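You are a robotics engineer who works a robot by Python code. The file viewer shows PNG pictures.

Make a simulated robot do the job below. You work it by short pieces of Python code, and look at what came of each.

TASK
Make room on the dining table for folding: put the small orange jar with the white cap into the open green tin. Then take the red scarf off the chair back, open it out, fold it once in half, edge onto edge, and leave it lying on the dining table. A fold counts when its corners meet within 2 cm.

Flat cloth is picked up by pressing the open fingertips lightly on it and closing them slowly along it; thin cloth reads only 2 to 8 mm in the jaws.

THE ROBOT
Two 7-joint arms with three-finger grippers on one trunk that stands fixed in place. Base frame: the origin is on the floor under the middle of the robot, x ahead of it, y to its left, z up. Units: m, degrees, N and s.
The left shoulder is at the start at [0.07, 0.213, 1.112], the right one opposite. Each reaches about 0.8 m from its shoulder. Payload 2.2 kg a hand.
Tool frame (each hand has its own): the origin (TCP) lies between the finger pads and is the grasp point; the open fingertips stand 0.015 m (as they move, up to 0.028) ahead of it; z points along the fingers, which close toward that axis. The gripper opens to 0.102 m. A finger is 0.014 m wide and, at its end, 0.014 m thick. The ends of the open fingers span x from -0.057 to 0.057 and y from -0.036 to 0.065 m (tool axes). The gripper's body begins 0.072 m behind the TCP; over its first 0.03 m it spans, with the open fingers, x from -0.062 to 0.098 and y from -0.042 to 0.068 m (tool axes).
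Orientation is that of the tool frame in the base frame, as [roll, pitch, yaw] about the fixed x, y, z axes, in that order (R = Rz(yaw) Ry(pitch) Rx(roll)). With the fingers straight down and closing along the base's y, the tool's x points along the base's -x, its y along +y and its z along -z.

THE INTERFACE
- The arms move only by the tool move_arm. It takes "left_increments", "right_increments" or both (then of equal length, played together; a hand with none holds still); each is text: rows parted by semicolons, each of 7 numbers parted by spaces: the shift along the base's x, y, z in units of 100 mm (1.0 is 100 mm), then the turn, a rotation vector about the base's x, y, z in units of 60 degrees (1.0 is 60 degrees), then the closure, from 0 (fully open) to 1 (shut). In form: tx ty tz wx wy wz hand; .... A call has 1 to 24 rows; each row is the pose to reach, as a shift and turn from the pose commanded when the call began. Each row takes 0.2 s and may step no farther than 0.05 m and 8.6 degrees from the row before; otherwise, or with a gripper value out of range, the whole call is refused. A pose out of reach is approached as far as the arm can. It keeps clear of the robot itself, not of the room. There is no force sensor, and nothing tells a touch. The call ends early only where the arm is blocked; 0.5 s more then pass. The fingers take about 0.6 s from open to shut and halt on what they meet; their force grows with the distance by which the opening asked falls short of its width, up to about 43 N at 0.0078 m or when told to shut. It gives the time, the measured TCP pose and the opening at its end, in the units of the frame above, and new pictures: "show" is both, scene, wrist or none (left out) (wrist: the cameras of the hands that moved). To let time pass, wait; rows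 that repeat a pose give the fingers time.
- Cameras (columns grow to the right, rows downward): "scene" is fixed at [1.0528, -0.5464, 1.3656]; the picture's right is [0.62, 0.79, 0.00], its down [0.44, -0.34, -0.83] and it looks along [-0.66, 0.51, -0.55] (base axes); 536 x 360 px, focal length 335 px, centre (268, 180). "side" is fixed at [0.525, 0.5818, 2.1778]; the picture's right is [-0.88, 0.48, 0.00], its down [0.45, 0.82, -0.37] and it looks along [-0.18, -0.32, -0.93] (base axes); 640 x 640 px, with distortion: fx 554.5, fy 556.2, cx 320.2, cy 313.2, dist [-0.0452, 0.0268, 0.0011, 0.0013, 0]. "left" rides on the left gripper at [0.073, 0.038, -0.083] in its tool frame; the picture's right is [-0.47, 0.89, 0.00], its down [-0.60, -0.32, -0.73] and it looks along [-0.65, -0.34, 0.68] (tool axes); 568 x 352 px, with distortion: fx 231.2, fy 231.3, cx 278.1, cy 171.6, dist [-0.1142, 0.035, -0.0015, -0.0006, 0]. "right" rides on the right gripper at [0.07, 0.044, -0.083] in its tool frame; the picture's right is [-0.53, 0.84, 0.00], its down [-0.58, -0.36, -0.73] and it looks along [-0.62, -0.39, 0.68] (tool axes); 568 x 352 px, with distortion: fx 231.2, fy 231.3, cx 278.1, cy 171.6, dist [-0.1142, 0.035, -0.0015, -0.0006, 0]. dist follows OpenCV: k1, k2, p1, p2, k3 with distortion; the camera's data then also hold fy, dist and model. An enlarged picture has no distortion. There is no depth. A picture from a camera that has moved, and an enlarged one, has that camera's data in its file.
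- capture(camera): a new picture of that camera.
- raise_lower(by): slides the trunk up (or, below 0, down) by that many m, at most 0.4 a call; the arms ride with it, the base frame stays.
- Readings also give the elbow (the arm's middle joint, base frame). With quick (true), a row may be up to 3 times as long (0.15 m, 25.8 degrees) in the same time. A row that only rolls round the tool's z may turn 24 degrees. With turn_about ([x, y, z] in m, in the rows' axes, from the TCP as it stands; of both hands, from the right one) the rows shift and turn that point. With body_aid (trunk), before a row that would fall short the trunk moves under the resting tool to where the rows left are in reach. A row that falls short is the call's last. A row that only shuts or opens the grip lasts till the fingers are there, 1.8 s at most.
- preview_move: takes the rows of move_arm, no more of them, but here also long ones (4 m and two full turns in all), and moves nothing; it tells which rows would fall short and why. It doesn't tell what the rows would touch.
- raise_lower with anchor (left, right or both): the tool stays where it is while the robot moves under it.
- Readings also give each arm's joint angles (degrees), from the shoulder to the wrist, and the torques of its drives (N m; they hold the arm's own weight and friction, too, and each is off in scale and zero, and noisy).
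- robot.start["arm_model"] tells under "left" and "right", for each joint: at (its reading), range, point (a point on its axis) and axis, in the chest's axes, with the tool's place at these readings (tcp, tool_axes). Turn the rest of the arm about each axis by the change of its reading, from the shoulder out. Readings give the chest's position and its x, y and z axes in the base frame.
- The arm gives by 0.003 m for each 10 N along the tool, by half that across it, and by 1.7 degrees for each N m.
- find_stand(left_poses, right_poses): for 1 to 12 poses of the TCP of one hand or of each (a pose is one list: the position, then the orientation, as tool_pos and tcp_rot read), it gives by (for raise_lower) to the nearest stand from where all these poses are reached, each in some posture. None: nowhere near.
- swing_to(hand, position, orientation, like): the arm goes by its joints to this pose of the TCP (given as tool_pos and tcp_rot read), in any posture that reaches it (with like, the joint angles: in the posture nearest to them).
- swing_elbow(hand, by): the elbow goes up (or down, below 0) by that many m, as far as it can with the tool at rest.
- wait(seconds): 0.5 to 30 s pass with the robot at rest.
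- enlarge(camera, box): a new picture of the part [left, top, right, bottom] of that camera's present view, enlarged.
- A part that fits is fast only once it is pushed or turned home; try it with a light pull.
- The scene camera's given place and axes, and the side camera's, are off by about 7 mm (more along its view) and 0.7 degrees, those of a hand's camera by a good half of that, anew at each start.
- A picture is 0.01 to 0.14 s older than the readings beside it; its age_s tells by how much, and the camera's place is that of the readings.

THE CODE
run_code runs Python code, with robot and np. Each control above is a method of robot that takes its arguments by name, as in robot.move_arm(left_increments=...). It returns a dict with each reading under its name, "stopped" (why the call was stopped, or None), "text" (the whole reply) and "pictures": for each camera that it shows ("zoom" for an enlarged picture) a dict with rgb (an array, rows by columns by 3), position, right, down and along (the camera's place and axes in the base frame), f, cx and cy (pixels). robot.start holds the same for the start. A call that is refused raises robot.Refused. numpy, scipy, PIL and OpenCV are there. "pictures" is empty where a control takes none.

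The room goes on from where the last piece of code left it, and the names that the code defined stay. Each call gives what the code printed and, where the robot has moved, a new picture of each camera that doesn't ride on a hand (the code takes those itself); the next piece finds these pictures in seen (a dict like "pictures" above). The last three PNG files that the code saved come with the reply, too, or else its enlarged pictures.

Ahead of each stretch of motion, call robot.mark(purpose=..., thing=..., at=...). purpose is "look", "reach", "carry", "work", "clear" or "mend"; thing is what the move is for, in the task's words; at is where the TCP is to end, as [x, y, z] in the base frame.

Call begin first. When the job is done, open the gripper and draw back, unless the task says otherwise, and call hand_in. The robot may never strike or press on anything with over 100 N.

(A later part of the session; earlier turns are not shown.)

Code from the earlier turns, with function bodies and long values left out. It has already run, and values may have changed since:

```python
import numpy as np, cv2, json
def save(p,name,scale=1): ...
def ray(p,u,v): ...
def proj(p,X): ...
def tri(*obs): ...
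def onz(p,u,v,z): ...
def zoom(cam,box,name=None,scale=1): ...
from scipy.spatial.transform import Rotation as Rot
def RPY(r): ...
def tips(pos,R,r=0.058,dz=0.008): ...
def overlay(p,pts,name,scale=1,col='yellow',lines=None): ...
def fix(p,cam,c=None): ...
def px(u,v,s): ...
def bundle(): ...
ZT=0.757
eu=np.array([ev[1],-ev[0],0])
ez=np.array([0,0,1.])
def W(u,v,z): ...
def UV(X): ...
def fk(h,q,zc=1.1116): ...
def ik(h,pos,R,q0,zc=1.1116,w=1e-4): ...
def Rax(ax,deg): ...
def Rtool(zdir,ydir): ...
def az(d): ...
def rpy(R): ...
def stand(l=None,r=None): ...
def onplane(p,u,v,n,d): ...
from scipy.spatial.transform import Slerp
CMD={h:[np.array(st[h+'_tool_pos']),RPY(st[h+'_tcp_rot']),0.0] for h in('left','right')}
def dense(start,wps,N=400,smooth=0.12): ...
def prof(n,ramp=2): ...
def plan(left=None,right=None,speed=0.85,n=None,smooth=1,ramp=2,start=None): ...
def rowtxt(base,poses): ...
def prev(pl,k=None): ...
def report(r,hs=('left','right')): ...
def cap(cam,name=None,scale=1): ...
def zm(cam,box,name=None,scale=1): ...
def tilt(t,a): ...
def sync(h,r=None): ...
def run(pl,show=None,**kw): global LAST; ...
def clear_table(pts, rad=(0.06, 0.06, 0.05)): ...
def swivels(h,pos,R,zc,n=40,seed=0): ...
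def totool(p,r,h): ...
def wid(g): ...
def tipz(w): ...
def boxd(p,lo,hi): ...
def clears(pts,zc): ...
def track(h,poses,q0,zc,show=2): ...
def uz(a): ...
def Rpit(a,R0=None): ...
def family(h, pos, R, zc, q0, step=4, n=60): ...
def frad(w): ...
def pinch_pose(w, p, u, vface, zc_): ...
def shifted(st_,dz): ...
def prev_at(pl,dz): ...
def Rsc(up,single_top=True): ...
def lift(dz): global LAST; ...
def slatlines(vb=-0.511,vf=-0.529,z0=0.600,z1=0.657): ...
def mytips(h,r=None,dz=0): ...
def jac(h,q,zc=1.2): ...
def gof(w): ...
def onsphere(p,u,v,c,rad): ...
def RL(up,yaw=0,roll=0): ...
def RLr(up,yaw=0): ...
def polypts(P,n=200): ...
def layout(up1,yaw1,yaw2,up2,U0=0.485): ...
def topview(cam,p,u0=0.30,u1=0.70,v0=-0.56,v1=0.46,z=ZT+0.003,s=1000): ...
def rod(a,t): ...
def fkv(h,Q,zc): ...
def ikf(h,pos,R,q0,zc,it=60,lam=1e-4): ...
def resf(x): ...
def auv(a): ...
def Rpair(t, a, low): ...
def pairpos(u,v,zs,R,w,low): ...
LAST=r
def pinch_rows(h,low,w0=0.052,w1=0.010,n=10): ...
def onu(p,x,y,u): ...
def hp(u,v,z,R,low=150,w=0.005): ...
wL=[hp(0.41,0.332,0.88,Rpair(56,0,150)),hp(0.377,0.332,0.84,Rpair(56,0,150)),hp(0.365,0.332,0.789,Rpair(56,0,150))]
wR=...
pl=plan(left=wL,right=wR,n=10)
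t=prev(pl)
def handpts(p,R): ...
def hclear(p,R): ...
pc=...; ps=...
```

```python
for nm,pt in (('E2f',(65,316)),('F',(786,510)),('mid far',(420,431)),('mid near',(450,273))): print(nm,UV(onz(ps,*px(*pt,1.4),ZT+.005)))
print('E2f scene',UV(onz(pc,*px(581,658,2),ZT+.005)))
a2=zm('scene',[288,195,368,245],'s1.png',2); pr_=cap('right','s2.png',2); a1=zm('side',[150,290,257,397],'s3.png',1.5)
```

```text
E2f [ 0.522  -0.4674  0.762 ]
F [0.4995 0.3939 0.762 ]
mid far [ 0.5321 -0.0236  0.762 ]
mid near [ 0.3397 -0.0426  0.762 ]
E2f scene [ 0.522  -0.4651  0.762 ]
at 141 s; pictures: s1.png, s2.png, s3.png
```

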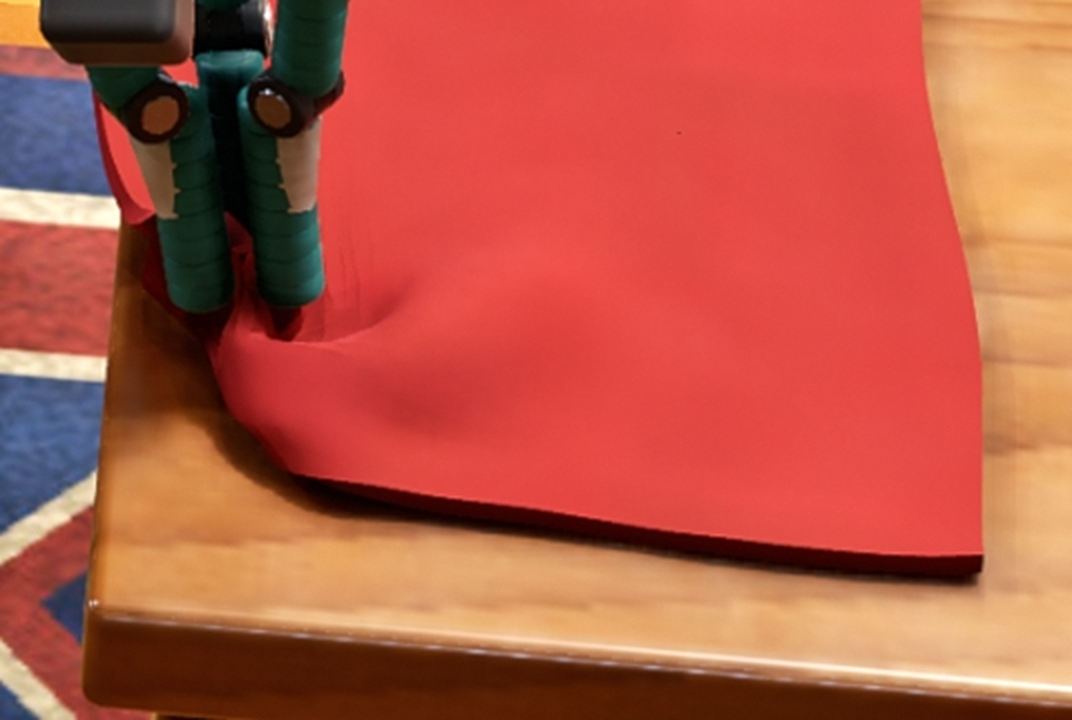

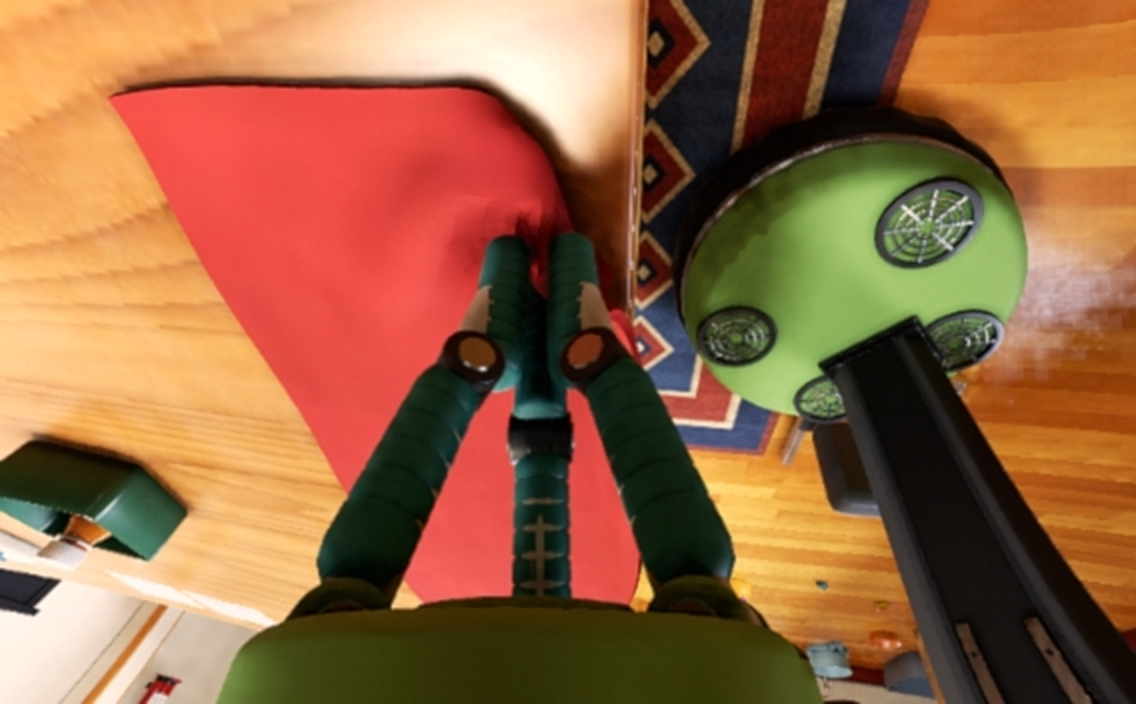

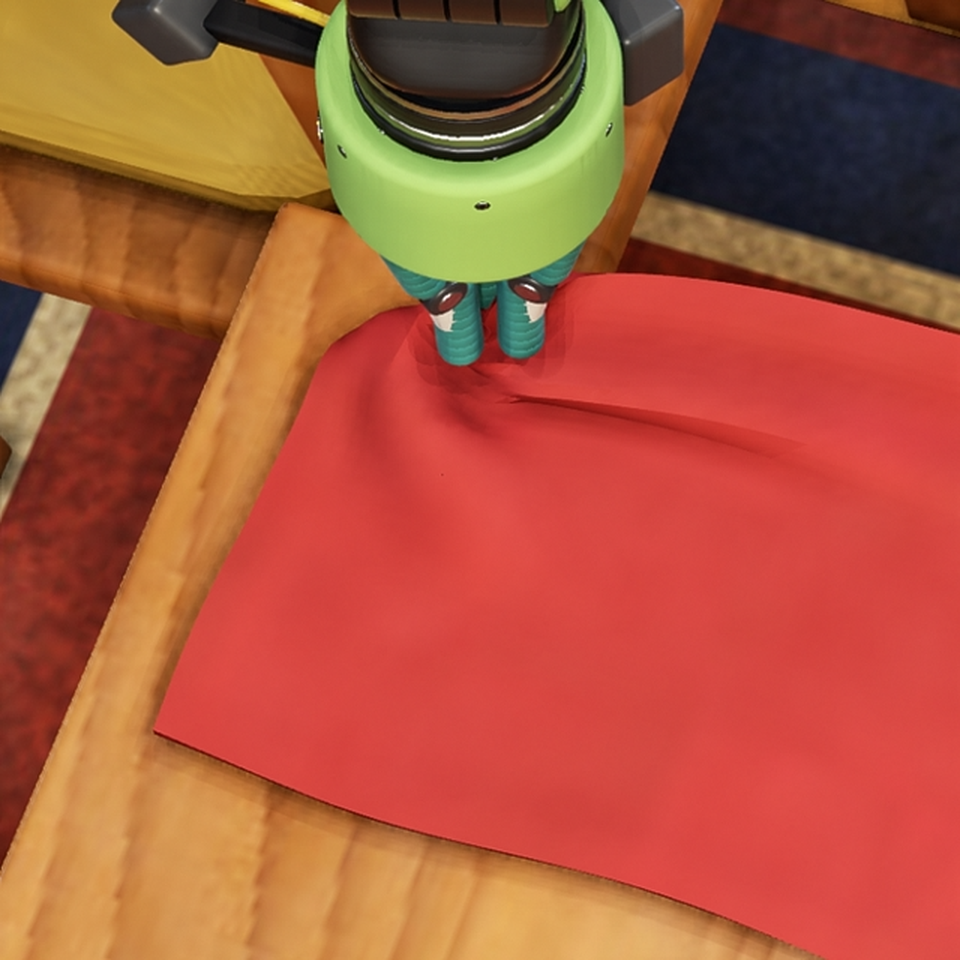

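```python
for nm,pt in (('E2f',(112,96)),('short',(300,86)),('short',(470,88)),('far',(200,260)),('far',(300,410))): print(nm,UV(onz(pr_,*px(*pt,2),ZT+.006)))
zc=LAST['chest position'][2]
def Lpinch(t,a,w0=0.045):
    R=Rpair(t,a,270); return pairpos(0.486,-0.450,ZT+0.002,R,w0,270),R
for t,a in ((35,-90),(40,-80),(35,-80),(35,-75),(30,-80)):
    p,R=Lpinch(t,a); wr=p-R[:,2]*0.2135
    print(t,a,[round(float(np.linalg.norm(wr-np.array([.07,.213,z]))),3) for z in (1.258,1.2,1.15)])
p,R=Lpinch(35,-82); p0,R0,_=CMD['left']
rows=[(p0,R0,0.7),(p0-R0[:,2]*0.004+ez*0.004,R0,0.54)]
rows+=plan(left=[(p0-R0[:,2]*0.025+ez*0.03,R0,0.54),(W(0.43,0.10,0.93),Rpair(30,-30,150)@Rax(ez,-40),0.54),(W(0.48,-0.28,0.93),Rpair(33,-75,270),0.54),(p+ez*0.10,R,0.54)],start={'left':list(rows[-1])},speed=0.9)['left']
pl={'left':rows}; print(len(rows),prev(pl)); q=track('left',rows,LAST['left_joint angles'],zc,show=3)
for i in range(0,len(rows),3): print(i,UV(rows[i][1][:,2]).round(2),UV(rows[i][1]@np.array([.87,.5,0])).round(2))
```

```text
E2f [ 0.522  -0.4695  0.763 ]
short [ 0.4489 -0.4682  0.763 ]
short [ 0.3964 -0.4646  0.763 ]
far [ 0.5275 -0.4073  0.763 ]
far [ 0.5225 -0.3152  0.763 ]
35 -90 [0.593, 0.566, 0.548]
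40 -80 [0.577, 0.548, 0.528]
35 -80 [0.584, 0.557, 0.538]
35 -75 [0.581, 0.554, 0.535]
30 -80 [0.594, 0.569, 0.551]
24 left hand would fall short: row 8, 9, 10, 11, 12, 13, 14, 15, 16, 17, 18, 19, 20, 21, 22, 23, 24 (row 8: joint 4 at its end (1 is at the shoulder); short by 0.029 m and 3.0 degrees; another posture of the arm reaches the last pose; with body_aid the robot looks for a place from which the rows are in reach)
1 [0.352 0.332 0.804] [ -10.   68. -113.  103.  -46. -103.  -31.] e 0.0 elb [0.366 0.318 1.126] {'chair': 0.651, 'table': 0.194, 'chest': 0.18}
4 [0.33  0.331 0.849] [ -13.   72. -115.  112.  -51. -110.  -33.] e 0.0 elb [0.37  0.327 1.148] {'chair': 0.651, 'table': 0.24, 'chest': 0.185}
7 [0.368 0.231 0.909] [  -6.   99. -108.  142.  -55.  -83.  -39.] e 0.0 elb [0.408 0.321 1.277] {'chair': 0.651, 'table': 0.286, 'chest': 0.17}
10 [0.425 0.114 0.93 ] [-66. 138. -40. 144. -43. -71.   3.] e 0.0265 elb [0.496 0.114 1.324] {'chair': 0.651, 'table': 0.29, 'chest': 0.155}
13 [ 0.456 -0.015  0.93 ] [-53. 147. -14. 144. -13. -47.  10.] e 0.0 elb [0.474 0.07  1.385] {'chair': 0.552, 'table': 0.312, 'chest': 0.132}
16 [ 0.47  -0.147  0.93 ] [-58. 147.  10. 128.  12. -30.   8.] e 0.0 elb [0.478 0.052 1.37 ] {'chair': 0.458, 'table': 0.311, 'chest': 0.129}
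19 [ 0.48  -0.279  0.93 ] [-66. 147.  28. 110.  37. -18.  -4.] e 0.0286 elb [0.484 0.035 1.342] {'chair': 0.401, 'table': 0.322, 'chest': 0.128}
22 [ 0.486 -0.408  0.904] [-66. 147.  34. 103.  54. -11. -25.] e 0.1326 elb [0.483 0.033 1.343] {'chair': 0.401, 'table': 0.349, 'chest': 0.127}
24 [ 0.486 -0.45   0.891] [-66. 147.  35. 102.  55. -10. -28.] e 0.1719 elb [0.482 0.033 1.344] {'chair': 0.401, 'table': 0.354, 'chest': 0.127}
0 [ 0.83 -0.   -0.56] [ 0.28 -0.87  0.42]
3 [ 0.83 -0.   -0.56] [ 0.28 -0.87  0.42]
6 [ 0.64 -0.12 -0.76] [ 0.41 -0.78  0.47]
9 [ 0.46 -0.23 -0.86] [ 0.52 -0.71  0.47]
12 [ 0.33 -0.32 -0.89] [ 0.7  -0.55  0.46]
15 [ 0.23 -0.42 -0.88] [ 0.85 -0.37  0.39]
18 [ 0.14 -0.52 -0.84] [ 0.95 -0.18  0.27]
21 [ 0.1  -0.56 -0.82] [ 0.93 -0.26  0.28]
at 141 s; pictures: scene, side
```

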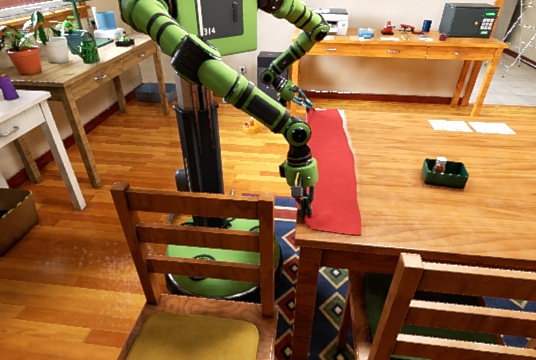

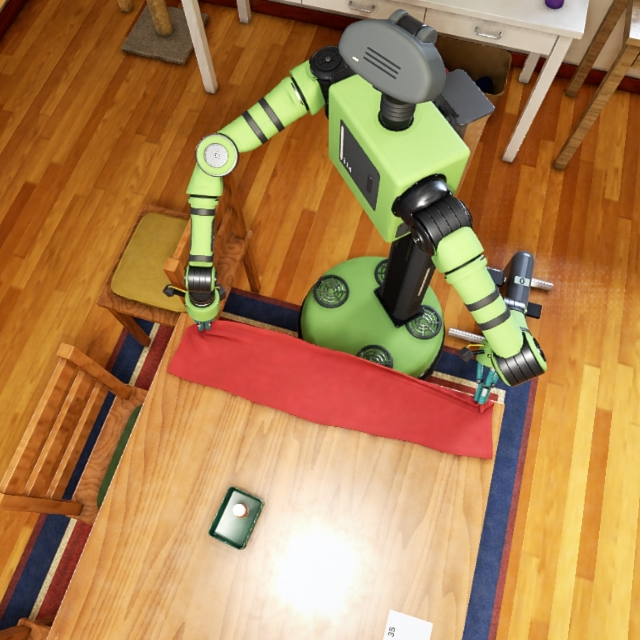

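```python
p,R=Lpinch(35,-82); p0,R0,_=CMD['left']
rows0=[(p0,R0,0.7),(p0-R0[:,2]*0.004+ez*0.004,R0,0.54)]
def Rmix(s): return Slerp([0,1],Rot.from_matrix([R0,R]))(s).as_matrix()
cands={}
for (u1,v1,z1,s1,u2,v2,z2,s2) in ((0.50,0.22,0.85,0.45,0.58,-0.08,0.86,0.8),(0.55,0.25,0.85,0.4,0.62,-0.05,0.86,0.75),(0.52,0.2,0.84,0.6,0.56,-0.1,0.85,0.9),(0.48,0.15,0.84,0.5,0.53,-0.15,0.85,0.9)):
    rows=rows0+plan(left=[(p0-R0[:,2]*0.01+ez*0.04,Rmix(0.03),0.54),(W(u1,v1,z1),Rmix(s1),0.54),(W(u2,v2,z2),Rmix(s2),0.54),(p+ez*0.11,R,0.54)],start={'left':list(rows0[-1])},speed=0.95)['left']
    cands[(u1,v1)]=rows
    print((u1,v1),len(rows),prev({'left':rows})[:200]); q=track('left',rows,LAST['left_joint angles'],zc,show=4)
```

```text
(0.5, 0.22) 25 every row is in reach
1 [0.352 0.332 0.804] [ -10.   68. -113.  103.  -46. -103.  -31.] e 0.0 elb [0.366 0.318 1.126] {'chair': 0.651, 'table': 0.194, 'chest': 0.18}
5 [0.364 0.319 0.85 ] [  -8.   83. -114.  118.  -53.  -94.  -27.] e 0.0 elb [0.395 0.326 1.2  ] {'chair': 0.651, 'table': 0.228, 'chest': 0.195}
9 [0.51  0.209 0.85 ] [  7. 104. -88. 120. -38. -35. -22.] e 0.0 elb [0.408 0.317 1.303] {'chair': 0.651, 'table': 0.223, 'chest': 0.196}
13 [0.572 0.038 0.855] [  5.  89. -51. 112.  37. -28. -83.] e 0.0 elb [0.427 0.301 1.233] {'chair': 0.608, 'table': 0.236, 'chest': 0.197}
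17 [ 0.578 -0.146  0.864] [ 29.  59. -49.  98.  55. -50. -99.] e 0.0 elb [0.446 0.208 1.116] {'chair': 0.48, 'table': 0.243, 'chest': 0.168}
21 [ 0.541 -0.325  0.883] [ 45.  31. -53.  79.  50. -58. -95.] e 0.0 elb [0.44  0.056 1.079] {'chair': 0.343, 'table': 0.257, 'chest': 0.112}
25 [ 0.486 -0.45   0.901] [ 54.   9. -54.  56.  47. -55. -93.] e 0.0 elb [ 0.399 -0.059  1.096] {'chair': 0.248, 'table': 0.269, 'chest': 0.068}
(0.55, 0.25) 26 every row is in reach
1 [0.352 0.332 0.804] [ -10.   68. -113.  103.  -46. -103.  -31.] e 0.0 elb [0.366 0.318 1.126] {'chair': 0.651, 'table': 0.194, 'chest': 0.18}
5 [0.378 0.323 0.85 ] [  -7.   85. -113.  117.  -53.  -91.  -26.] e 0.0 elb [0.398 0.326 1.209] {'chair': 0.651, 'table': 0.22, 'chest': 0.196}
9 [0.549 0.251 0.85 ] [  7. 104. -89. 111. -46. -33. -16.] e 0.0 elb [0.408 0.317 1.302] {'chair': 0.651, 'table': 0.218, 'chest': 0.196}
13 [0.615 0.08  0.854] [-18.  92. -30. 105.  40. -21. -90.] e 0.0 elb [0.429 0.3   1.248] {'chair': 0.648, 'table': 0.235, 'chest': 0.198}
17 [ 0.615 -0.106  0.864] [  19.   59.  -34.   95.   56.  -53. -113.] e 0.0 elb [0.431 0.223 1.104] {'chair': 0.521, 'table': 0.244, 'chest': 0.169}
21 [ 0.571 -0.286  0.88 ] [  38.   32.  -41.   80.   47.  -63. -104.] e 0.0 elb [0.43  0.078 1.063] {'chair': 0.381, 'table': 0.246, 'chest': 0.115}
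25 [ 0.495 -0.437  0.899] [ 50.   9. -45.  58.  41. -59. -98.] e 0.0 elb [ 0.39  -0.051  1.079] {'chair': 0.258, 'table': 0.262, 'chest': 0.064}
26 [ 0.486 -0.45   0.901] [ 51.   6. -45.  56.  41. -59. -97.] e 0.0 elb [ 0.384 -0.062  1.083] {'chair': 0.248, 'table': 0.266, 'chest': 0.06}
(0.52, 0.2) 25 every row is in reach
1 [0.352 0.332 0.804] [ -10.   68. -113.  103.  -46. -103.  -31.] e 0.0 elb [0.366 0.318 1.126] {'chair': 0.651, 'table': 0.194, 'chest': 0.18}
5 [0.357 0.323 0.848] [  -9.   82. -115.  117.  -54.  -95.  -26.] e 0.0 elb [0.393 0.326 1.195] {'chair': 0.651, 'table': 0.231, 'chest': 0.194}
9 [0.5   0.219 0.84 ] [  6. 103. -90. 117. -49. -31.  -8.] e 0.0 elb [0.408 0.318 1.301] {'chair': 0.651, 'table': 0.218, 'chest': 0.196}
13 [0.564 0.053 0.843] [-53. 105.  -9. 109.  -4. -11. -26.] e 0.0 elb [0.459 0.257 1.279] {'chair': 0.634, 'table': 0.224, 'chest': 0.193}
17 [ 0.558 -0.135  0.852] [-66. 147.   0. 106. -52. -16.  70.] e 0.0316 elb [0.488 0.047 1.335] {'chair': 0.5, 'table': 0.26, 'chest': 0.133}
21 [ 0.529 -0.318  0.876] [-66. 147.  24. 102.  35.  -7. -11.] e 0.0934 elb [0.484 0.037 1.34 ] {'chair': 0.421, 'table': 0.316, 'chest': 0.129}
25 [ 0.486 -0.45   0.901] [-66. 147.  36. 102.  58. -10. -30.] e 0.1655 elb [0.482 0.033 1.344] {'chair': 0.401, 'table': 0.358, 'chest': 0.127}
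(0.48, 0.15) 24 every row is in reach
1 [0.352 0.332 0.804] [ -10.   68. -113.  103.  -46. -103.  -31.] e 0.0 elb [0.366 0.318 1.126] {'chair': 0.651, 'table': 0.194, 'chest': 0.18}
5 [0.356 0.312 0.848] [  -8.   82. -114.  119.  -53.  -96.  -29.] e 0.0 elb [0.393 0.326 1.191] {'chair': 0.651, 'table': 0.231, 'chest': 0.194}
9 [0.468 0.169 0.84 ] [ 10.  98. -91. 128. -30. -47. -34.] e 0.0 elb [0.411 0.318 1.273] {'chair': 0.651, 'table': 0.213, 'chest': 0.198}
13 [ 0.524 -0.003  0.843] [ 25.  84. -72. 118.  27. -35. -71.] e 0.0 elb [0.433 0.289 1.21 ] {'chair': 0.562, 'table': 0.225, 'chest': 0.195}
17 [ 0.53  -0.185  0.853] [ 41.  58. -70. 101.  51. -42. -83.] e 0.0 elb [0.461 0.184 1.128] {'chair': 0.437, 'table': 0.227, 'chest': 0.165}
21 [ 0.508 -0.364  0.882] [ 54.  29. -69.  76.  54. -50. -83.] e 0.0 elb [0.45  0.027 1.104] {'chair': 0.303, 'table': 0.252, 'chest': 0.109}
24 [ 0.486 -0.45   0.901] [ 60.  13. -69.  56.  57. -49. -87.] e 0.0 elb [ 0.416 -0.057  1.118] {'chair': 0.248, 'table': 0.269, 'chest': 0.078}
at 141 s; pictures: scene, side
```

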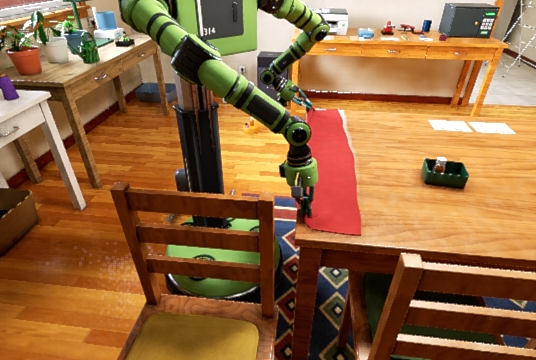

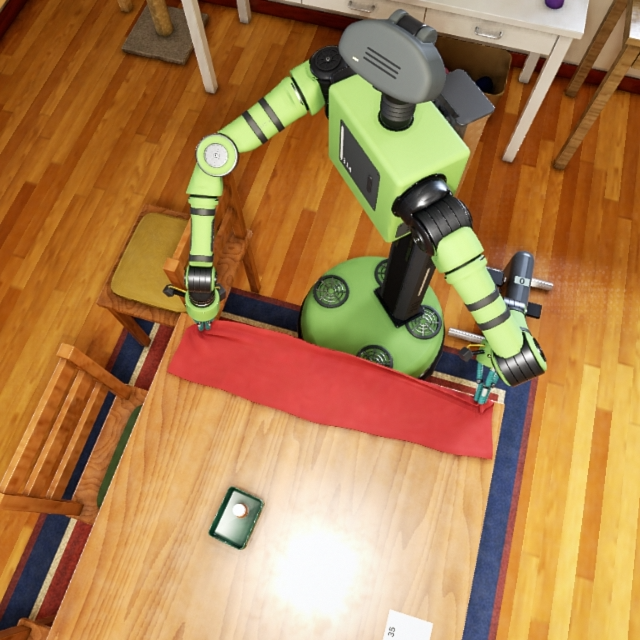

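```python
def hL(u,v,z,t,a=-82): return hp(u,v,z,Rpair(t,a,270),270)
def hR(u,v,z,t,a,b=0): return hp(u,v,z,Rax(eu,b)@Rpair(t,a,150),150)
def f1(vE=-0.44):
    L=[hL(0.49,-0.44,0.95,40),hL(0.515,-0.44,1.3,55),hL(0.52,vE,1.61,80),hL(0.52,vE+0.22,1.40,62),hL(0.52,vE+0.43,1.19,40,-70),hL(0.52,vE+0.22,0.99,36,-78),hL(0.52,vE+0.02,0.79,36)]
    R=[hR(0.39,-0.42,0.94,22,-15),hR(0.41,-0.43,1.27,45,-10),hR(0.415,vE,1.58,72,-5),hR(0.415,vE+0.22,1.37,50,10,35),hR(0.415,vE+0.43,1.16,25,12,58),hR(0.415,vE+0.24,0.975,22,5,30),hR(0.415,vE+0.05,0.79,20,-10)]
    return L,R
for zc_ in (1.20,1.30):
    L,R_=f1()
    st={'left':list(hL(0.471,-0.45,0.77,35)),'right':list(CMD['right'])}
    pl=plan(left=L,right=R_,start=st,n=48,ramp=1)
    print('--- trunk',zc_)
    qa=ik('left',*st['left'][:2],[60,13,-69,56,57,-49,-87],zc_)[0]; qb=ik('right',*st['right'][:2],LAST['right_joint angles'],zc_)[0]
    track('left',pl['left'],qa,zc_,show=5); track('right',pl['right'],qb,zc_,show=5)
```

```text
--- trunk 1.2
1 [ 0.472 -0.441  0.81 ] [ 56.  13. -70.  57.  54. -46. -85.] e 0.0 elb [ 0.41  -0.048  1.042] {'chair': 0.203, 'table': 0.176, 'chest': 0.076}
6 [ 0.493 -0.43   1.023] [ 70.  25. -62.  82.  60. -64. -77.] e 0.0 elb [ 0.467 -0.015  1.116] {'chair': 0.342, 'table': 0.3, 'chest': 0.11}
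11 [ 0.51  -0.428  1.237] [ 89.  23. -53.  76.  69. -74. -80.] e 0.0 elb [ 0.472 -0.03   1.214] {'chair': 0.5, 'table': 0.395, 'chest': 0.111}
16 [ 0.515 -0.425  1.451] [114.  11. -46.  43.  74. -75. -94.] e 0.0 elb [ 0.416 -0.058  1.34 ] {'chair': 0.573, 'table': 0.419, 'chest': 0.077}
21 [ 0.519 -0.395  1.594] [ 133.    3.  -43.   11.   79.  -67. -109.] e 0.0185 elb [ 0.344 -0.046  1.422] {'chair': 0.614, 'table': 0.419, 'chest': 0.043}
26 [ 0.518 -0.24   1.447] [ 136.   13.  -57.    2.   92. -102. -124.] e 0.0753 elb [ 0.369 -0.006  1.427] {'chair': 0.622, 'table': 0.419, 'chest': 0.064}
31 [ 0.517 -0.076  1.309] [ 169.   82. -123.  113.  115.  -77.  -84.] e 0.0 elb [0.428 0.292 1.262] {'chair': 0.622, 'table': 0.416, 'chest': 0.194}
36 [ 0.517 -0.046  1.137] [ 162.  102. -130.  130.   97.  -83.  -83.] e 0.0 elb [0.415 0.311 1.156] {'chair': 0.622, 'table': 0.339, 'chest': 0.196}
41 [ 0.518 -0.215  1.006] [ 125.   58. -139.  117.   81.  -33.  -62.] e 0.0 elb [0.484 0.166 1.284] {'chair': 0.48, 'table': 0.371, 'chest': 0.167}
46 [ 0.519 -0.368  0.854] [  92.   25. -131.   77.   82.  -18.  -62.] e 0.0 elb [ 0.478 -0.019  1.193] {'chair': 0.299, 'table': 0.22, 'chest': 0.115}
48 [ 0.519 -0.413  0.808] [  79.   17. -120.   56.   97.  -21.  -86.] e 0.0 elb [ 0.448 -0.057  1.129] {'chair': 0.253, 'table': 0.174, 'chest': 0.095}
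1 [ 0.375 -0.415  0.825] [  89.    9. -123.   73.  -93.   49.   83.] e 0.0 elb [ 0.095 -0.43   1.177] {'chair': 0.125, 'table': 0.227, 'chest': 0.083}
6 [ 0.391 -0.422  1.031] [ 110.   22. -114.   92.  -89.   52.   71.] e 0.0 elb [ 0.032 -0.458  1.288] {'chair': 0.287, 'table': 0.417, 'chest': 0.104}
11 [ 0.399 -0.427  1.237] [ 124.   27. -101.   88.  -79.   59.   60.] e 0.0 elb [-0.013 -0.447  1.353] {'chair': 0.36, 'table': 0.584, 'chest': 0.105}
16 [ 0.4   -0.433  1.443] [134.  20. -90.  61. -70.  67.  42.] e 0.0 elb [-0.005 -0.405  1.402] {'chair': 0.374, 'table': 0.584, 'chest': 0.083}
21 [ 0.398 -0.424  1.576] [139.   0. -79.  11. -60.  75.  18.] e 0.0056 elb [ 0.054 -0.318  1.433] {'chair': 0.374, 'table': 0.584, 'chest': 0.031}
26 [ 0.402 -0.28   1.432] [127.  22. -80.  77. -55.  56.  58.] e 0.0 elb [-0.    -0.422  1.38 ] {'chair': 0.37, 'table': 0.584, 'chest': 0.09}
31 [ 0.407 -0.126  1.294] [118.  15. -85.  98. -55.  35.  73.] e 0.0 elb [ 0.05  -0.422  1.341] {'chair': 0.36, 'table': 0.581, 'chest': 0.082}
36 [ 0.411 -0.042  1.131] [100.   2. -93.  97. -58.  28.  68.] e 0.0 elb [ 0.122 -0.398  1.253] {'chair': 0.307, 'table': 0.432, 'chest': 0.066}
41 [ 0.412 -0.201  1.   ] [  97.   11. -105.   91.  -63.   40.   53.] e 0.0 elb [ 0.089 -0.435  1.228] {'chair': 0.268, 'table': 0.359, 'chest': 0.086}
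46 [ 0.413 -0.347  0.854] [  93.    7. -126.   77.  -83.   35.   63.] e 0.0 elb [ 0.106 -0.422  1.201] {'chair': 0.158, 'table': 0.246, 'chest': 0.079}
48 [ 0.413 -0.39   0.81 ] [  89.    3. -131.   68.  -88.   35.   66.] e 0.0 elb [ 0.118 -0.409  1.176] {'chair': 0.12, 'table': 0.204, 'chest': 0.072}
--- trunk 1.3
1 [ 0.472 -0.441  0.81 ] [  54.   -7.  -59.   11.   70.  -28. -124.] e 0.0016 elb [ 0.332 -0.116  1.136] {'chair': 0.204, 'table': 0.177, 'chest': 0.03}
6 [ 0.493 -0.43   1.023] [ 56.  22. -57.  77.  50. -57. -83.] e 0.0 elb [ 0.44  -0.011  1.153] {'chair': 0.342, 'table': 0.336, 'chest': 0.097}
11 [ 0.51  -0.428  1.237] [ 73.  25. -48.  84.  59. -70. -80.] e 0.0 elb [ 0.471 -0.017  1.235] {'chair': 0.506, 'table': 0.418, 'chest': 0.112}
16 [ 0.515 -0.425  1.451] [ 94.  19. -41.  71.  65. -75. -84.] e 0.0 elb [ 0.462 -0.044  1.342] {'chair': 0.596, 'table': 0.508, 'chest': 0.104}
21 [ 0.519 -0.395  1.594] [109.  16. -36.  56.  68. -73. -90.] e 0.0 elb [ 0.44  -0.041  1.417] {'chair': 0.642, 'table': 0.514, 'chest': 0.092}
26 [ 0.518 -0.24   1.447] [ 83.  47. -27. 103.  81. -85. -78.] e 0.0 elb [0.503 0.098 1.3  ] {'chair': 0.667, 'table': 0.483, 'chest': 0.154}
31 [ 0.517 -0.076  1.309] [ 29.  67.  21. 126.  94. -93. -81.] e 0.0 elb [0.453 0.247 1.217] {'chair': 0.673, 'table': 0.4, 'chest': 0.186}
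36 [ 0.517 -0.046  1.137] [   1.   45.   31.  134.   72. -102.  -95.] e 0.0 elb [0.377 0.24  1.096] {'chair': 0.672, 'table': 0.28, 'chest': 0.154}
41 [ 0.518 -0.215  1.006] [  17.   30.   -9.  112.   44.  -85. -100.] e 0.0 elb [0.377 0.131 1.056] {'chair': 0.48, 'table': 0.239, 'chest': 0.112}
46 [ 0.519 -0.368  0.854] [  33.    8.  -24.   59.   34.  -55. -116.] e 0.0 elb [ 0.354 -0.007  1.063] {'chair': 0.299, 'table': 0.22, 'chest': 0.055}
48 [ 0.519 -0.413  0.808] [  52.   -4.  -23.   11.   47.  -33. -138.] e 0.0039 elb [ 0.355 -0.099  1.135] {'chair': 0.253, 'table': 0.175, 'chest': 0.042}
1 [ 0.375 -0.415  0.825] [  74.    3. -125.   54.  -94.   42.   77.] e 0.0 elb [ 0.108 -0.396  1.201] {'chair': 0.125, 'table': 0.227, 'chest': 0.065}
6 [ 0.391 -0.422  1.031] [ 101.   19. -121.   90. -100.   42.   78.] e 0.0 elb [ 0.051 -0.459  1.341] {'chair': 0.287, 'table': 0.417, 'chest': 0.102}
11 [ 0.399 -0.427  1.237] [ 119.   29. -110.   98.  -92.   47.   71.] e 0.0 elb [-0.012 -0.462  1.425] {'chair': 0.436, 'table': 0.596, 'chest': 0.113}
16 [ 0.4   -0.433  1.443] [129.  30. -97.  85. -78.  53.  55.] e 0.0 elb [-0.038 -0.442  1.471] {'chair': 0.449, 'table': 0.658, 'chest': 0.109}
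21 [ 0.398 -0.424  1.576] [131.  26. -85.  66. -67.  56.  41.] e 0.0 elb [-0.025 -0.426  1.487] {'chair': 0.45, 'table': 0.658, 'chest': 0.098}
26 [ 0.402 -0.28   1.432] [122.  29. -88.  96. -63.  41.  64.] e 0.0 elb [-0.022 -0.453  1.447] {'chair': 0.444, 'table': 0.658, 'chest': 0.111}
31 [ 0.407 -0.126  1.294] [112.  16. -96. 107. -67.  21.  77.] e 0.0 elb [ 0.055 -0.436  1.41 ] {'chair': 0.435, 'table': 0.59, 'chest': 0.088}
36 [ 0.411 -0.042  1.131] [  89.    1. -100.   97.  -67.   22.   64.] e 0.0 elb [ 0.128 -0.399  1.288] {'chair': 0.341, 'table': 0.432, 'chest': 0.066}
41 [ 0.412 -0.201  1.   ] [  85.    9. -109.   85.  -70.   34.   48.] e 0.0 elb [ 0.097 -0.427  1.264] {'chair': 0.277, 'table': 0.359, 'chest': 0.081}
46 [ 0.413 -0.347  0.854] [  78.    2. -127.   62.  -85.   30.   56.] e 0.0 elb [ 0.116 -0.398  1.222] {'chair': 0.158, 'table': 0.246, 'chest': 0.065}
48 [ 0.413 -0.39   0.81 ] [  71.   -3. -129.   46.  -87.   31.   54.] e 0.0 elb [ 0.123 -0.37   1.185] {'chair': 0.12, 'table': 0.204, 'chest': 0.051}
at 141 s; pictures: none, as the robot has not moved
```

```python
rows=cands[(0.48,0.15)]
robot.mark(purpose='reach',thing='red scarf (far corner of the tail)',at=list(map(float,rows[-1][0]-ez*0.06)))
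r=run({'left':rows})
if not r['stopped'] and np.linalg.norm(np.array(r['left_tool_pos'])-rows[-1][0])<0.01:
    z0=r['chest position'][2]
    r=robot.raise_lower(by=-0.06,anchor='right'); LAST=r
    CMD['left'][0]=CMD['left'][0]+ez*(r['chest position'][2]-z0); report(r)
ps=zm('side',[140,230,540,630],'s1.png',1.4); pl_=cap('left','s2.png',2); a2=zm('scene',[288,170,388,245],'s3.png',2)
```

```text
left uvz [ 0.4855 -0.451   0.9025] err mm [ 0.2 -1.   1.3] deg 0.3 w 0.0449 q [59.5, 12.3, -67.1, 56.3, 55.0, -50.5, -87.1] elbow [ 0.4144 -0.0582  1.1146] tq [17.25, -1.13, 5.52, 2.11, -0.18, 1.05, 0.03]
t 146.8 chest [0.0005, 0.0008, 1.2586] stopped None
left uvz [ 0.4848 -0.4508  0.8425] err mm [-0.5 -1.3  1.3] deg 0.2 w 0.0449 q [60.0, 12.6, -68.4, 56.5, 55.7, -49.9, -86.5] elbow [ 0.4152 -0.0571  1.0588] tq [17.88, -1.19, 5.21, 2.39, -0.1, 1.1, 0.06]
right uvz [ 0.3738 -0.4139  0.8022] err mm [ 0.6  1.2 -2.6] deg 0.3 w 0.0045 q [85.4, 7.5, -123.2, 68.4, -92.7, 49.2, 83.7] elbow [ 0.1023 -0.4231  1.1587] tq [15.67, -1.06, 5.29, -1.66, -0.55, -0.41, -0.23]
t 148.3 chest [0.0005, 0.0013, 1.1986] stopped None
at 148 s; pictures: scene, side, s1.png, s2.png, s3.png
```

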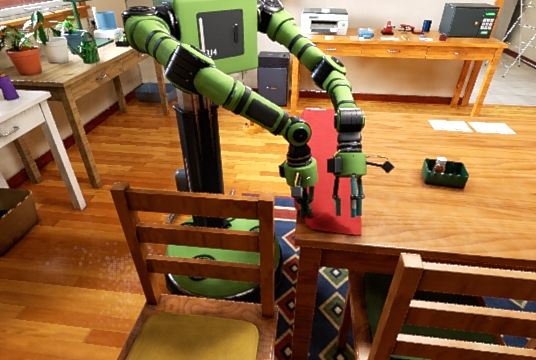

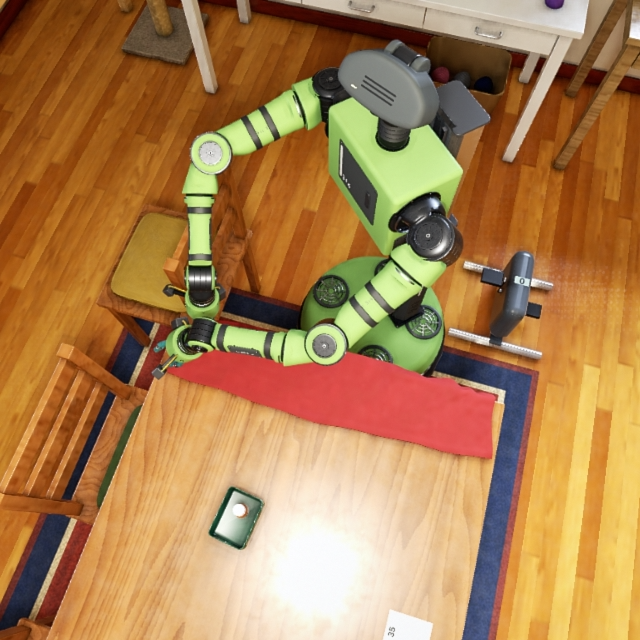

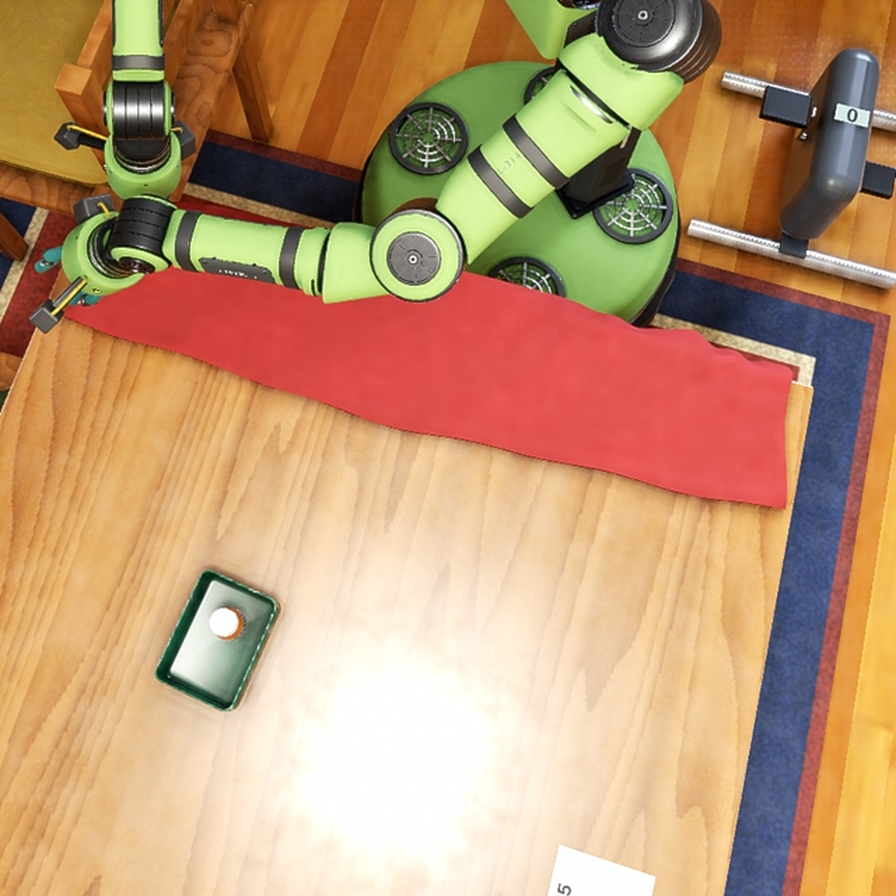

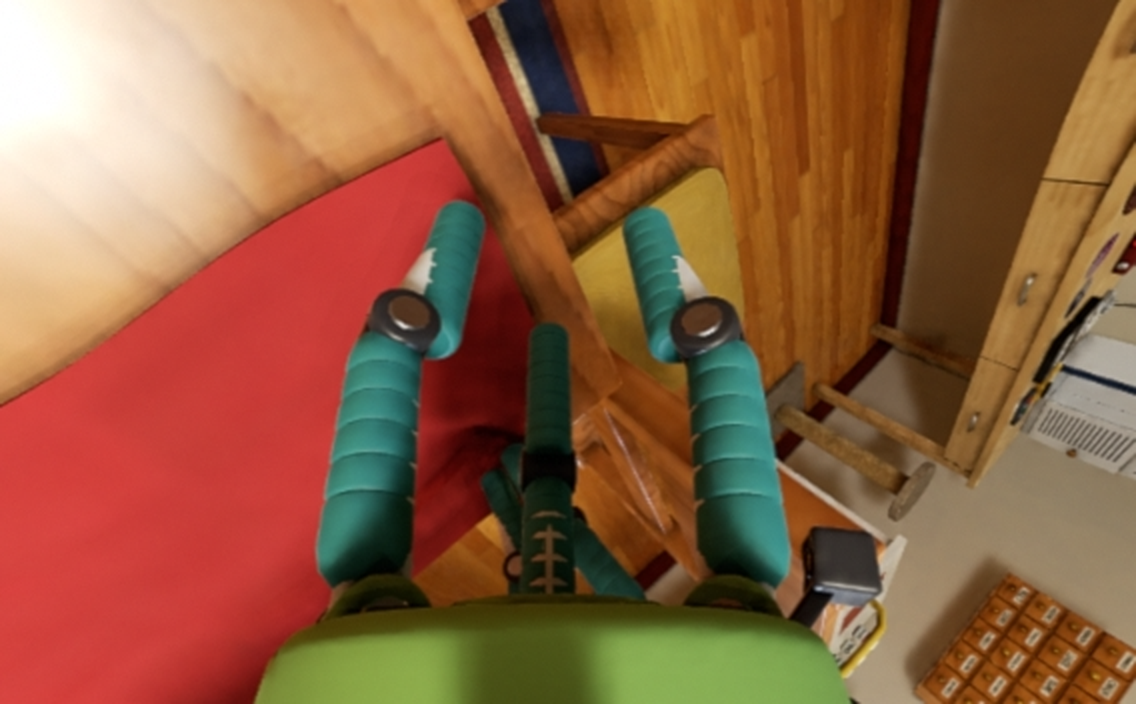

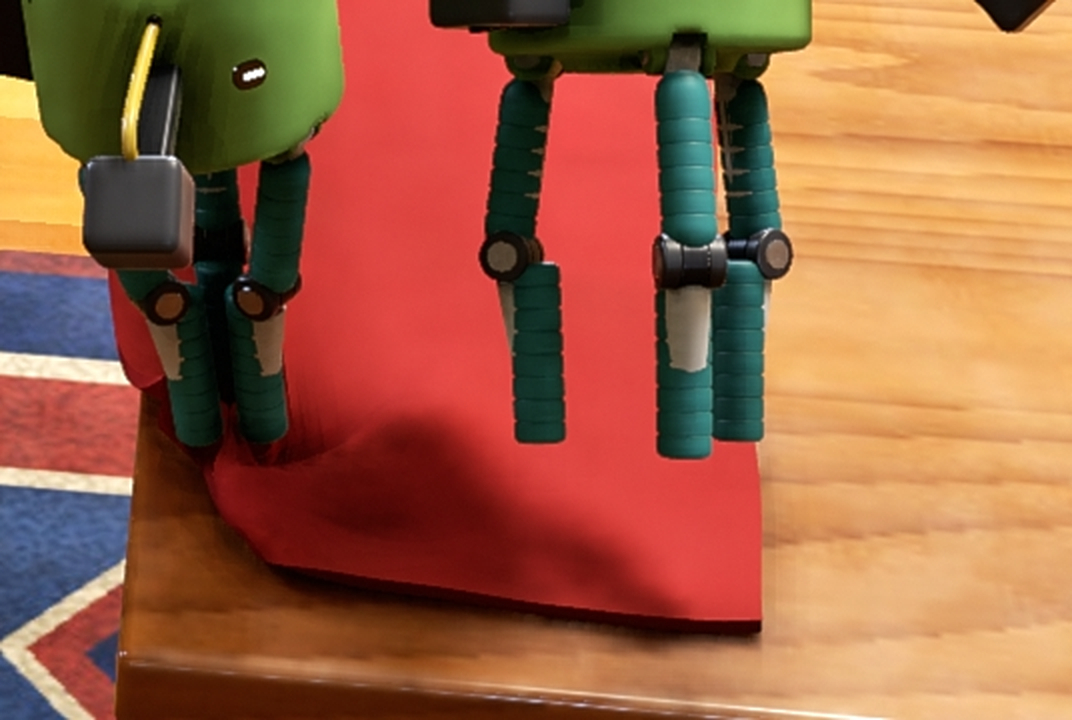

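```python
for nm,pt in (('E2f',(443,138)),('short',(500,250)),('short',(535,320)),('far',(280,217))): print(nm,UV(onz(pl_,*px(*pt,2),ZT+.006)))
print('scene',UV(onz(a2,*px(761,620,2),ZT+.006)))
eL=np.array(LAST['left_tool_pos'])-CMD['left'][0]
RpL=Rpair(35,-83,270); w0=0.045
ppL=pairpos(0.4865,-0.449,ZT+0.002,RpL,w0,270)-eL
print([UV(x).round(3) for x in tips(ppL+eL,RpL,frad(w0),tipz(w0))])
pl=plan(left=[(ppL+ez*0.012,RpL,0.54),(ppL,RpL,0.54)],n=5); t=prev(pl); print(t)
if 'every row' in t:
    robot.mark(purpose='reach',thing='red scarf (far corner of the tail)',at=list(map(float,ppL)))
    r=run(pl); print([UV(x).round(4) for x in mytips('left')])
    pl_=cap('left','s2.png',2); a2=zm('scene',[288,170,388,245],'s3.png',2)
```

```text
E2f [ 0.5221 -0.471   0.763 ]
short [ 0.4728 -0.4704  0.763 ]
short [ 0.433  -0.4695  0.763 ]
far [ 0.5278 -0.4094  0.763 ]
scene [ 0.5224 -0.4667  0.763 ]
[array([ 0.491, -0.489,  0.786]), array([ 0.462, -0.456,  0.76 ]), array([ 0.512, -0.45 ,  0.76 ])]
every row is in reach
left uvz [ 0.4867 -0.4506  0.7967] err mm [ 0.6 -2.2  6.7] deg 0.5 w 0.0449 q [57.1, 8.3, -67.9, 44.9, 59.0, -42.8, -95.9] elbow [ 0.3941 -0.07    1.0424] tq [12.68, -0.81, 2.7, 1.12, -0.18, 0.33, 0.12]
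t 149.7 chest [-0.002, 0.0, 1.1975] stopped None
[array([ 0.4916, -0.4901,  0.7911]), array([ 0.4622, -0.4577,  0.7656]), array([ 0.5124, -0.4515,  0.7659])]
at 150 s; pictures: scene, side, s2.png, s3.png
```

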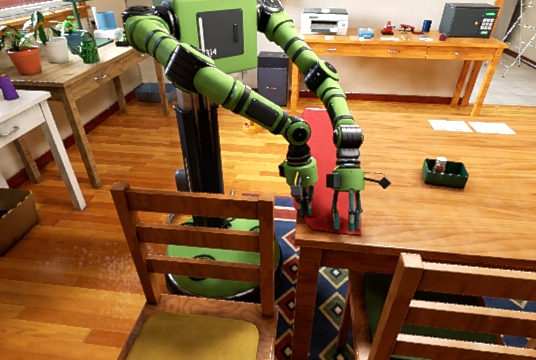

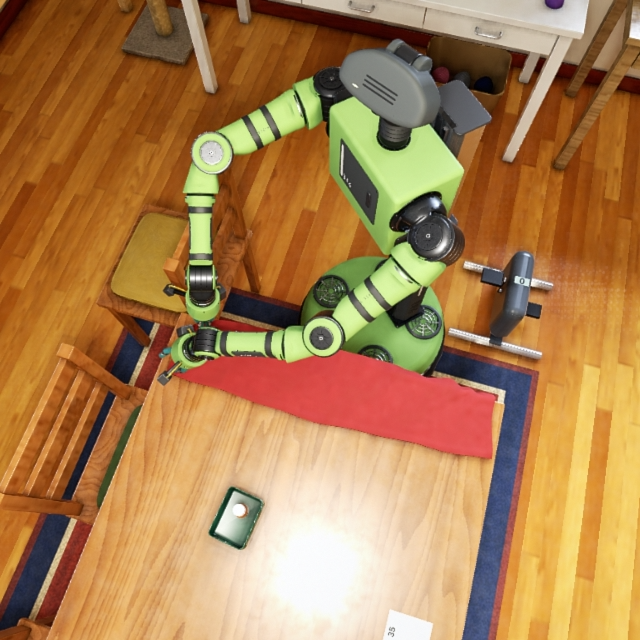

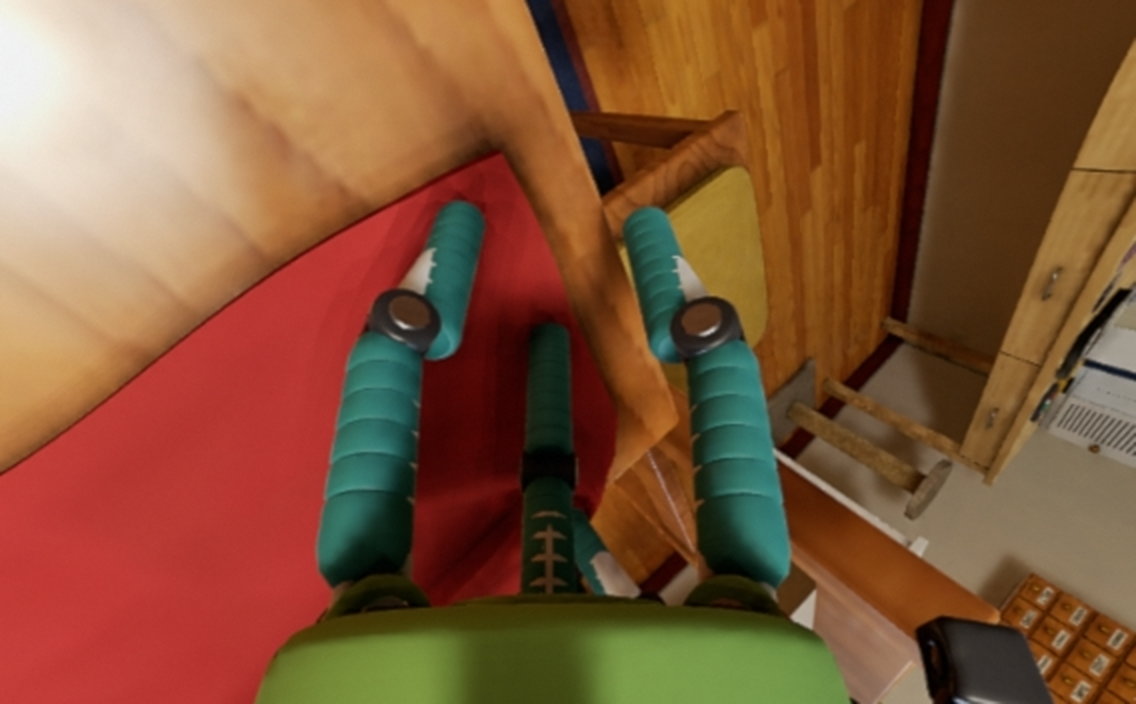

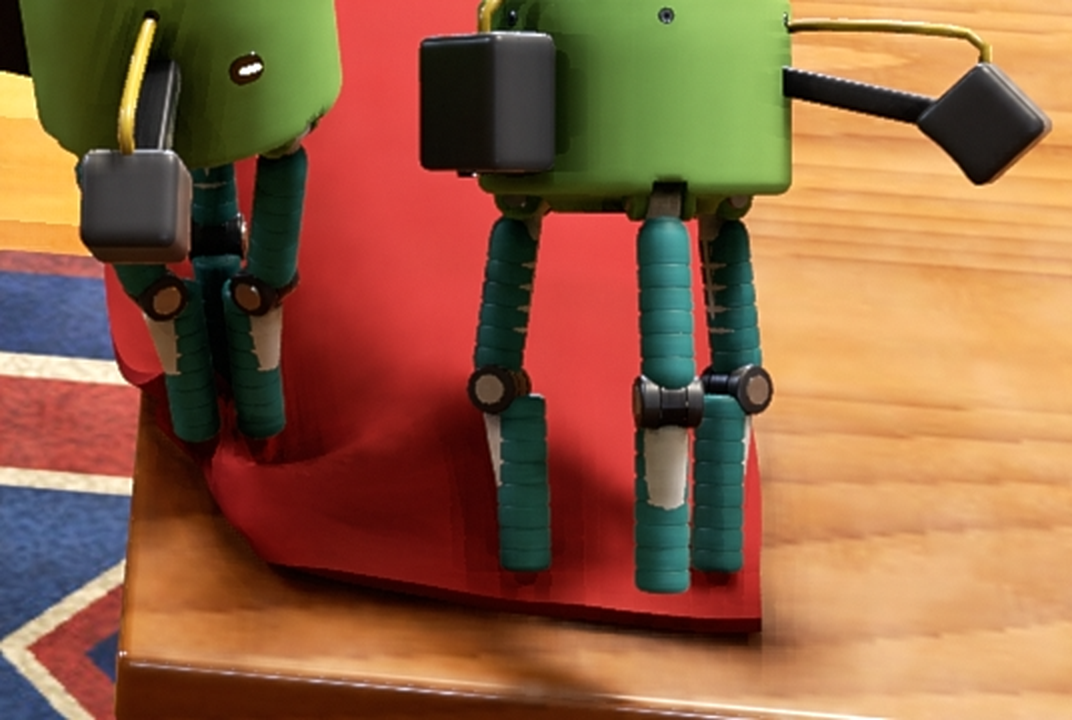

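```python
rows=pinch_rows('left',270,w0=0.045,w1=0.010,n=8)
rows=[(p-eu*0.008*min(1,(i+1)/8),R,g) for i,(p,R,g) in enumerate(rows)][:-1]
pl={'left':rows}; t=prev(pl); print(t)
robot.mark(purpose='reach',thing='red scarf (far corner of the tail)',at=list(map(float,rows[-1][0])))
r=run(pl); print([UV(x).round(4) for x in mytips('left')],[UV(x).round(4) for x in mytips('right')])
pl_=cap('left','s2.png',2); a2=zm('scene',[288,170,388,245],'s3.png',2)
```

```text
every row is in reach
left uvz [ 0.4786 -0.4436  0.789 ] err mm [ 1.4 -1.8  5.8] deg 0.8 w 0.0044 q [55.3, 10.2, -68.4, 49.6, 56.4, -42.5, -92.5] elbow [ 0.3985 -0.0583  1.0352] tq [11.27, -0.56, 2.36, 1.13, 0.05, -0.36, 0.07]
t 152.1 chest [-0.0007, -0.0002, 1.1972] stopped None
[array([ 0.4814, -0.4661,  0.7731]), array([ 0.4722, -0.456 ,  0.7651]), array([ 0.4879, -0.4541,  0.7651])] [array([ 0.3714, -0.4198,  0.7752]), array([ 0.3798, -0.4062,  0.7752]), array([ 0.3871, -0.4202,  0.7781])]
at 152 s; pictures: scene, side, s2.png, s3.png
```

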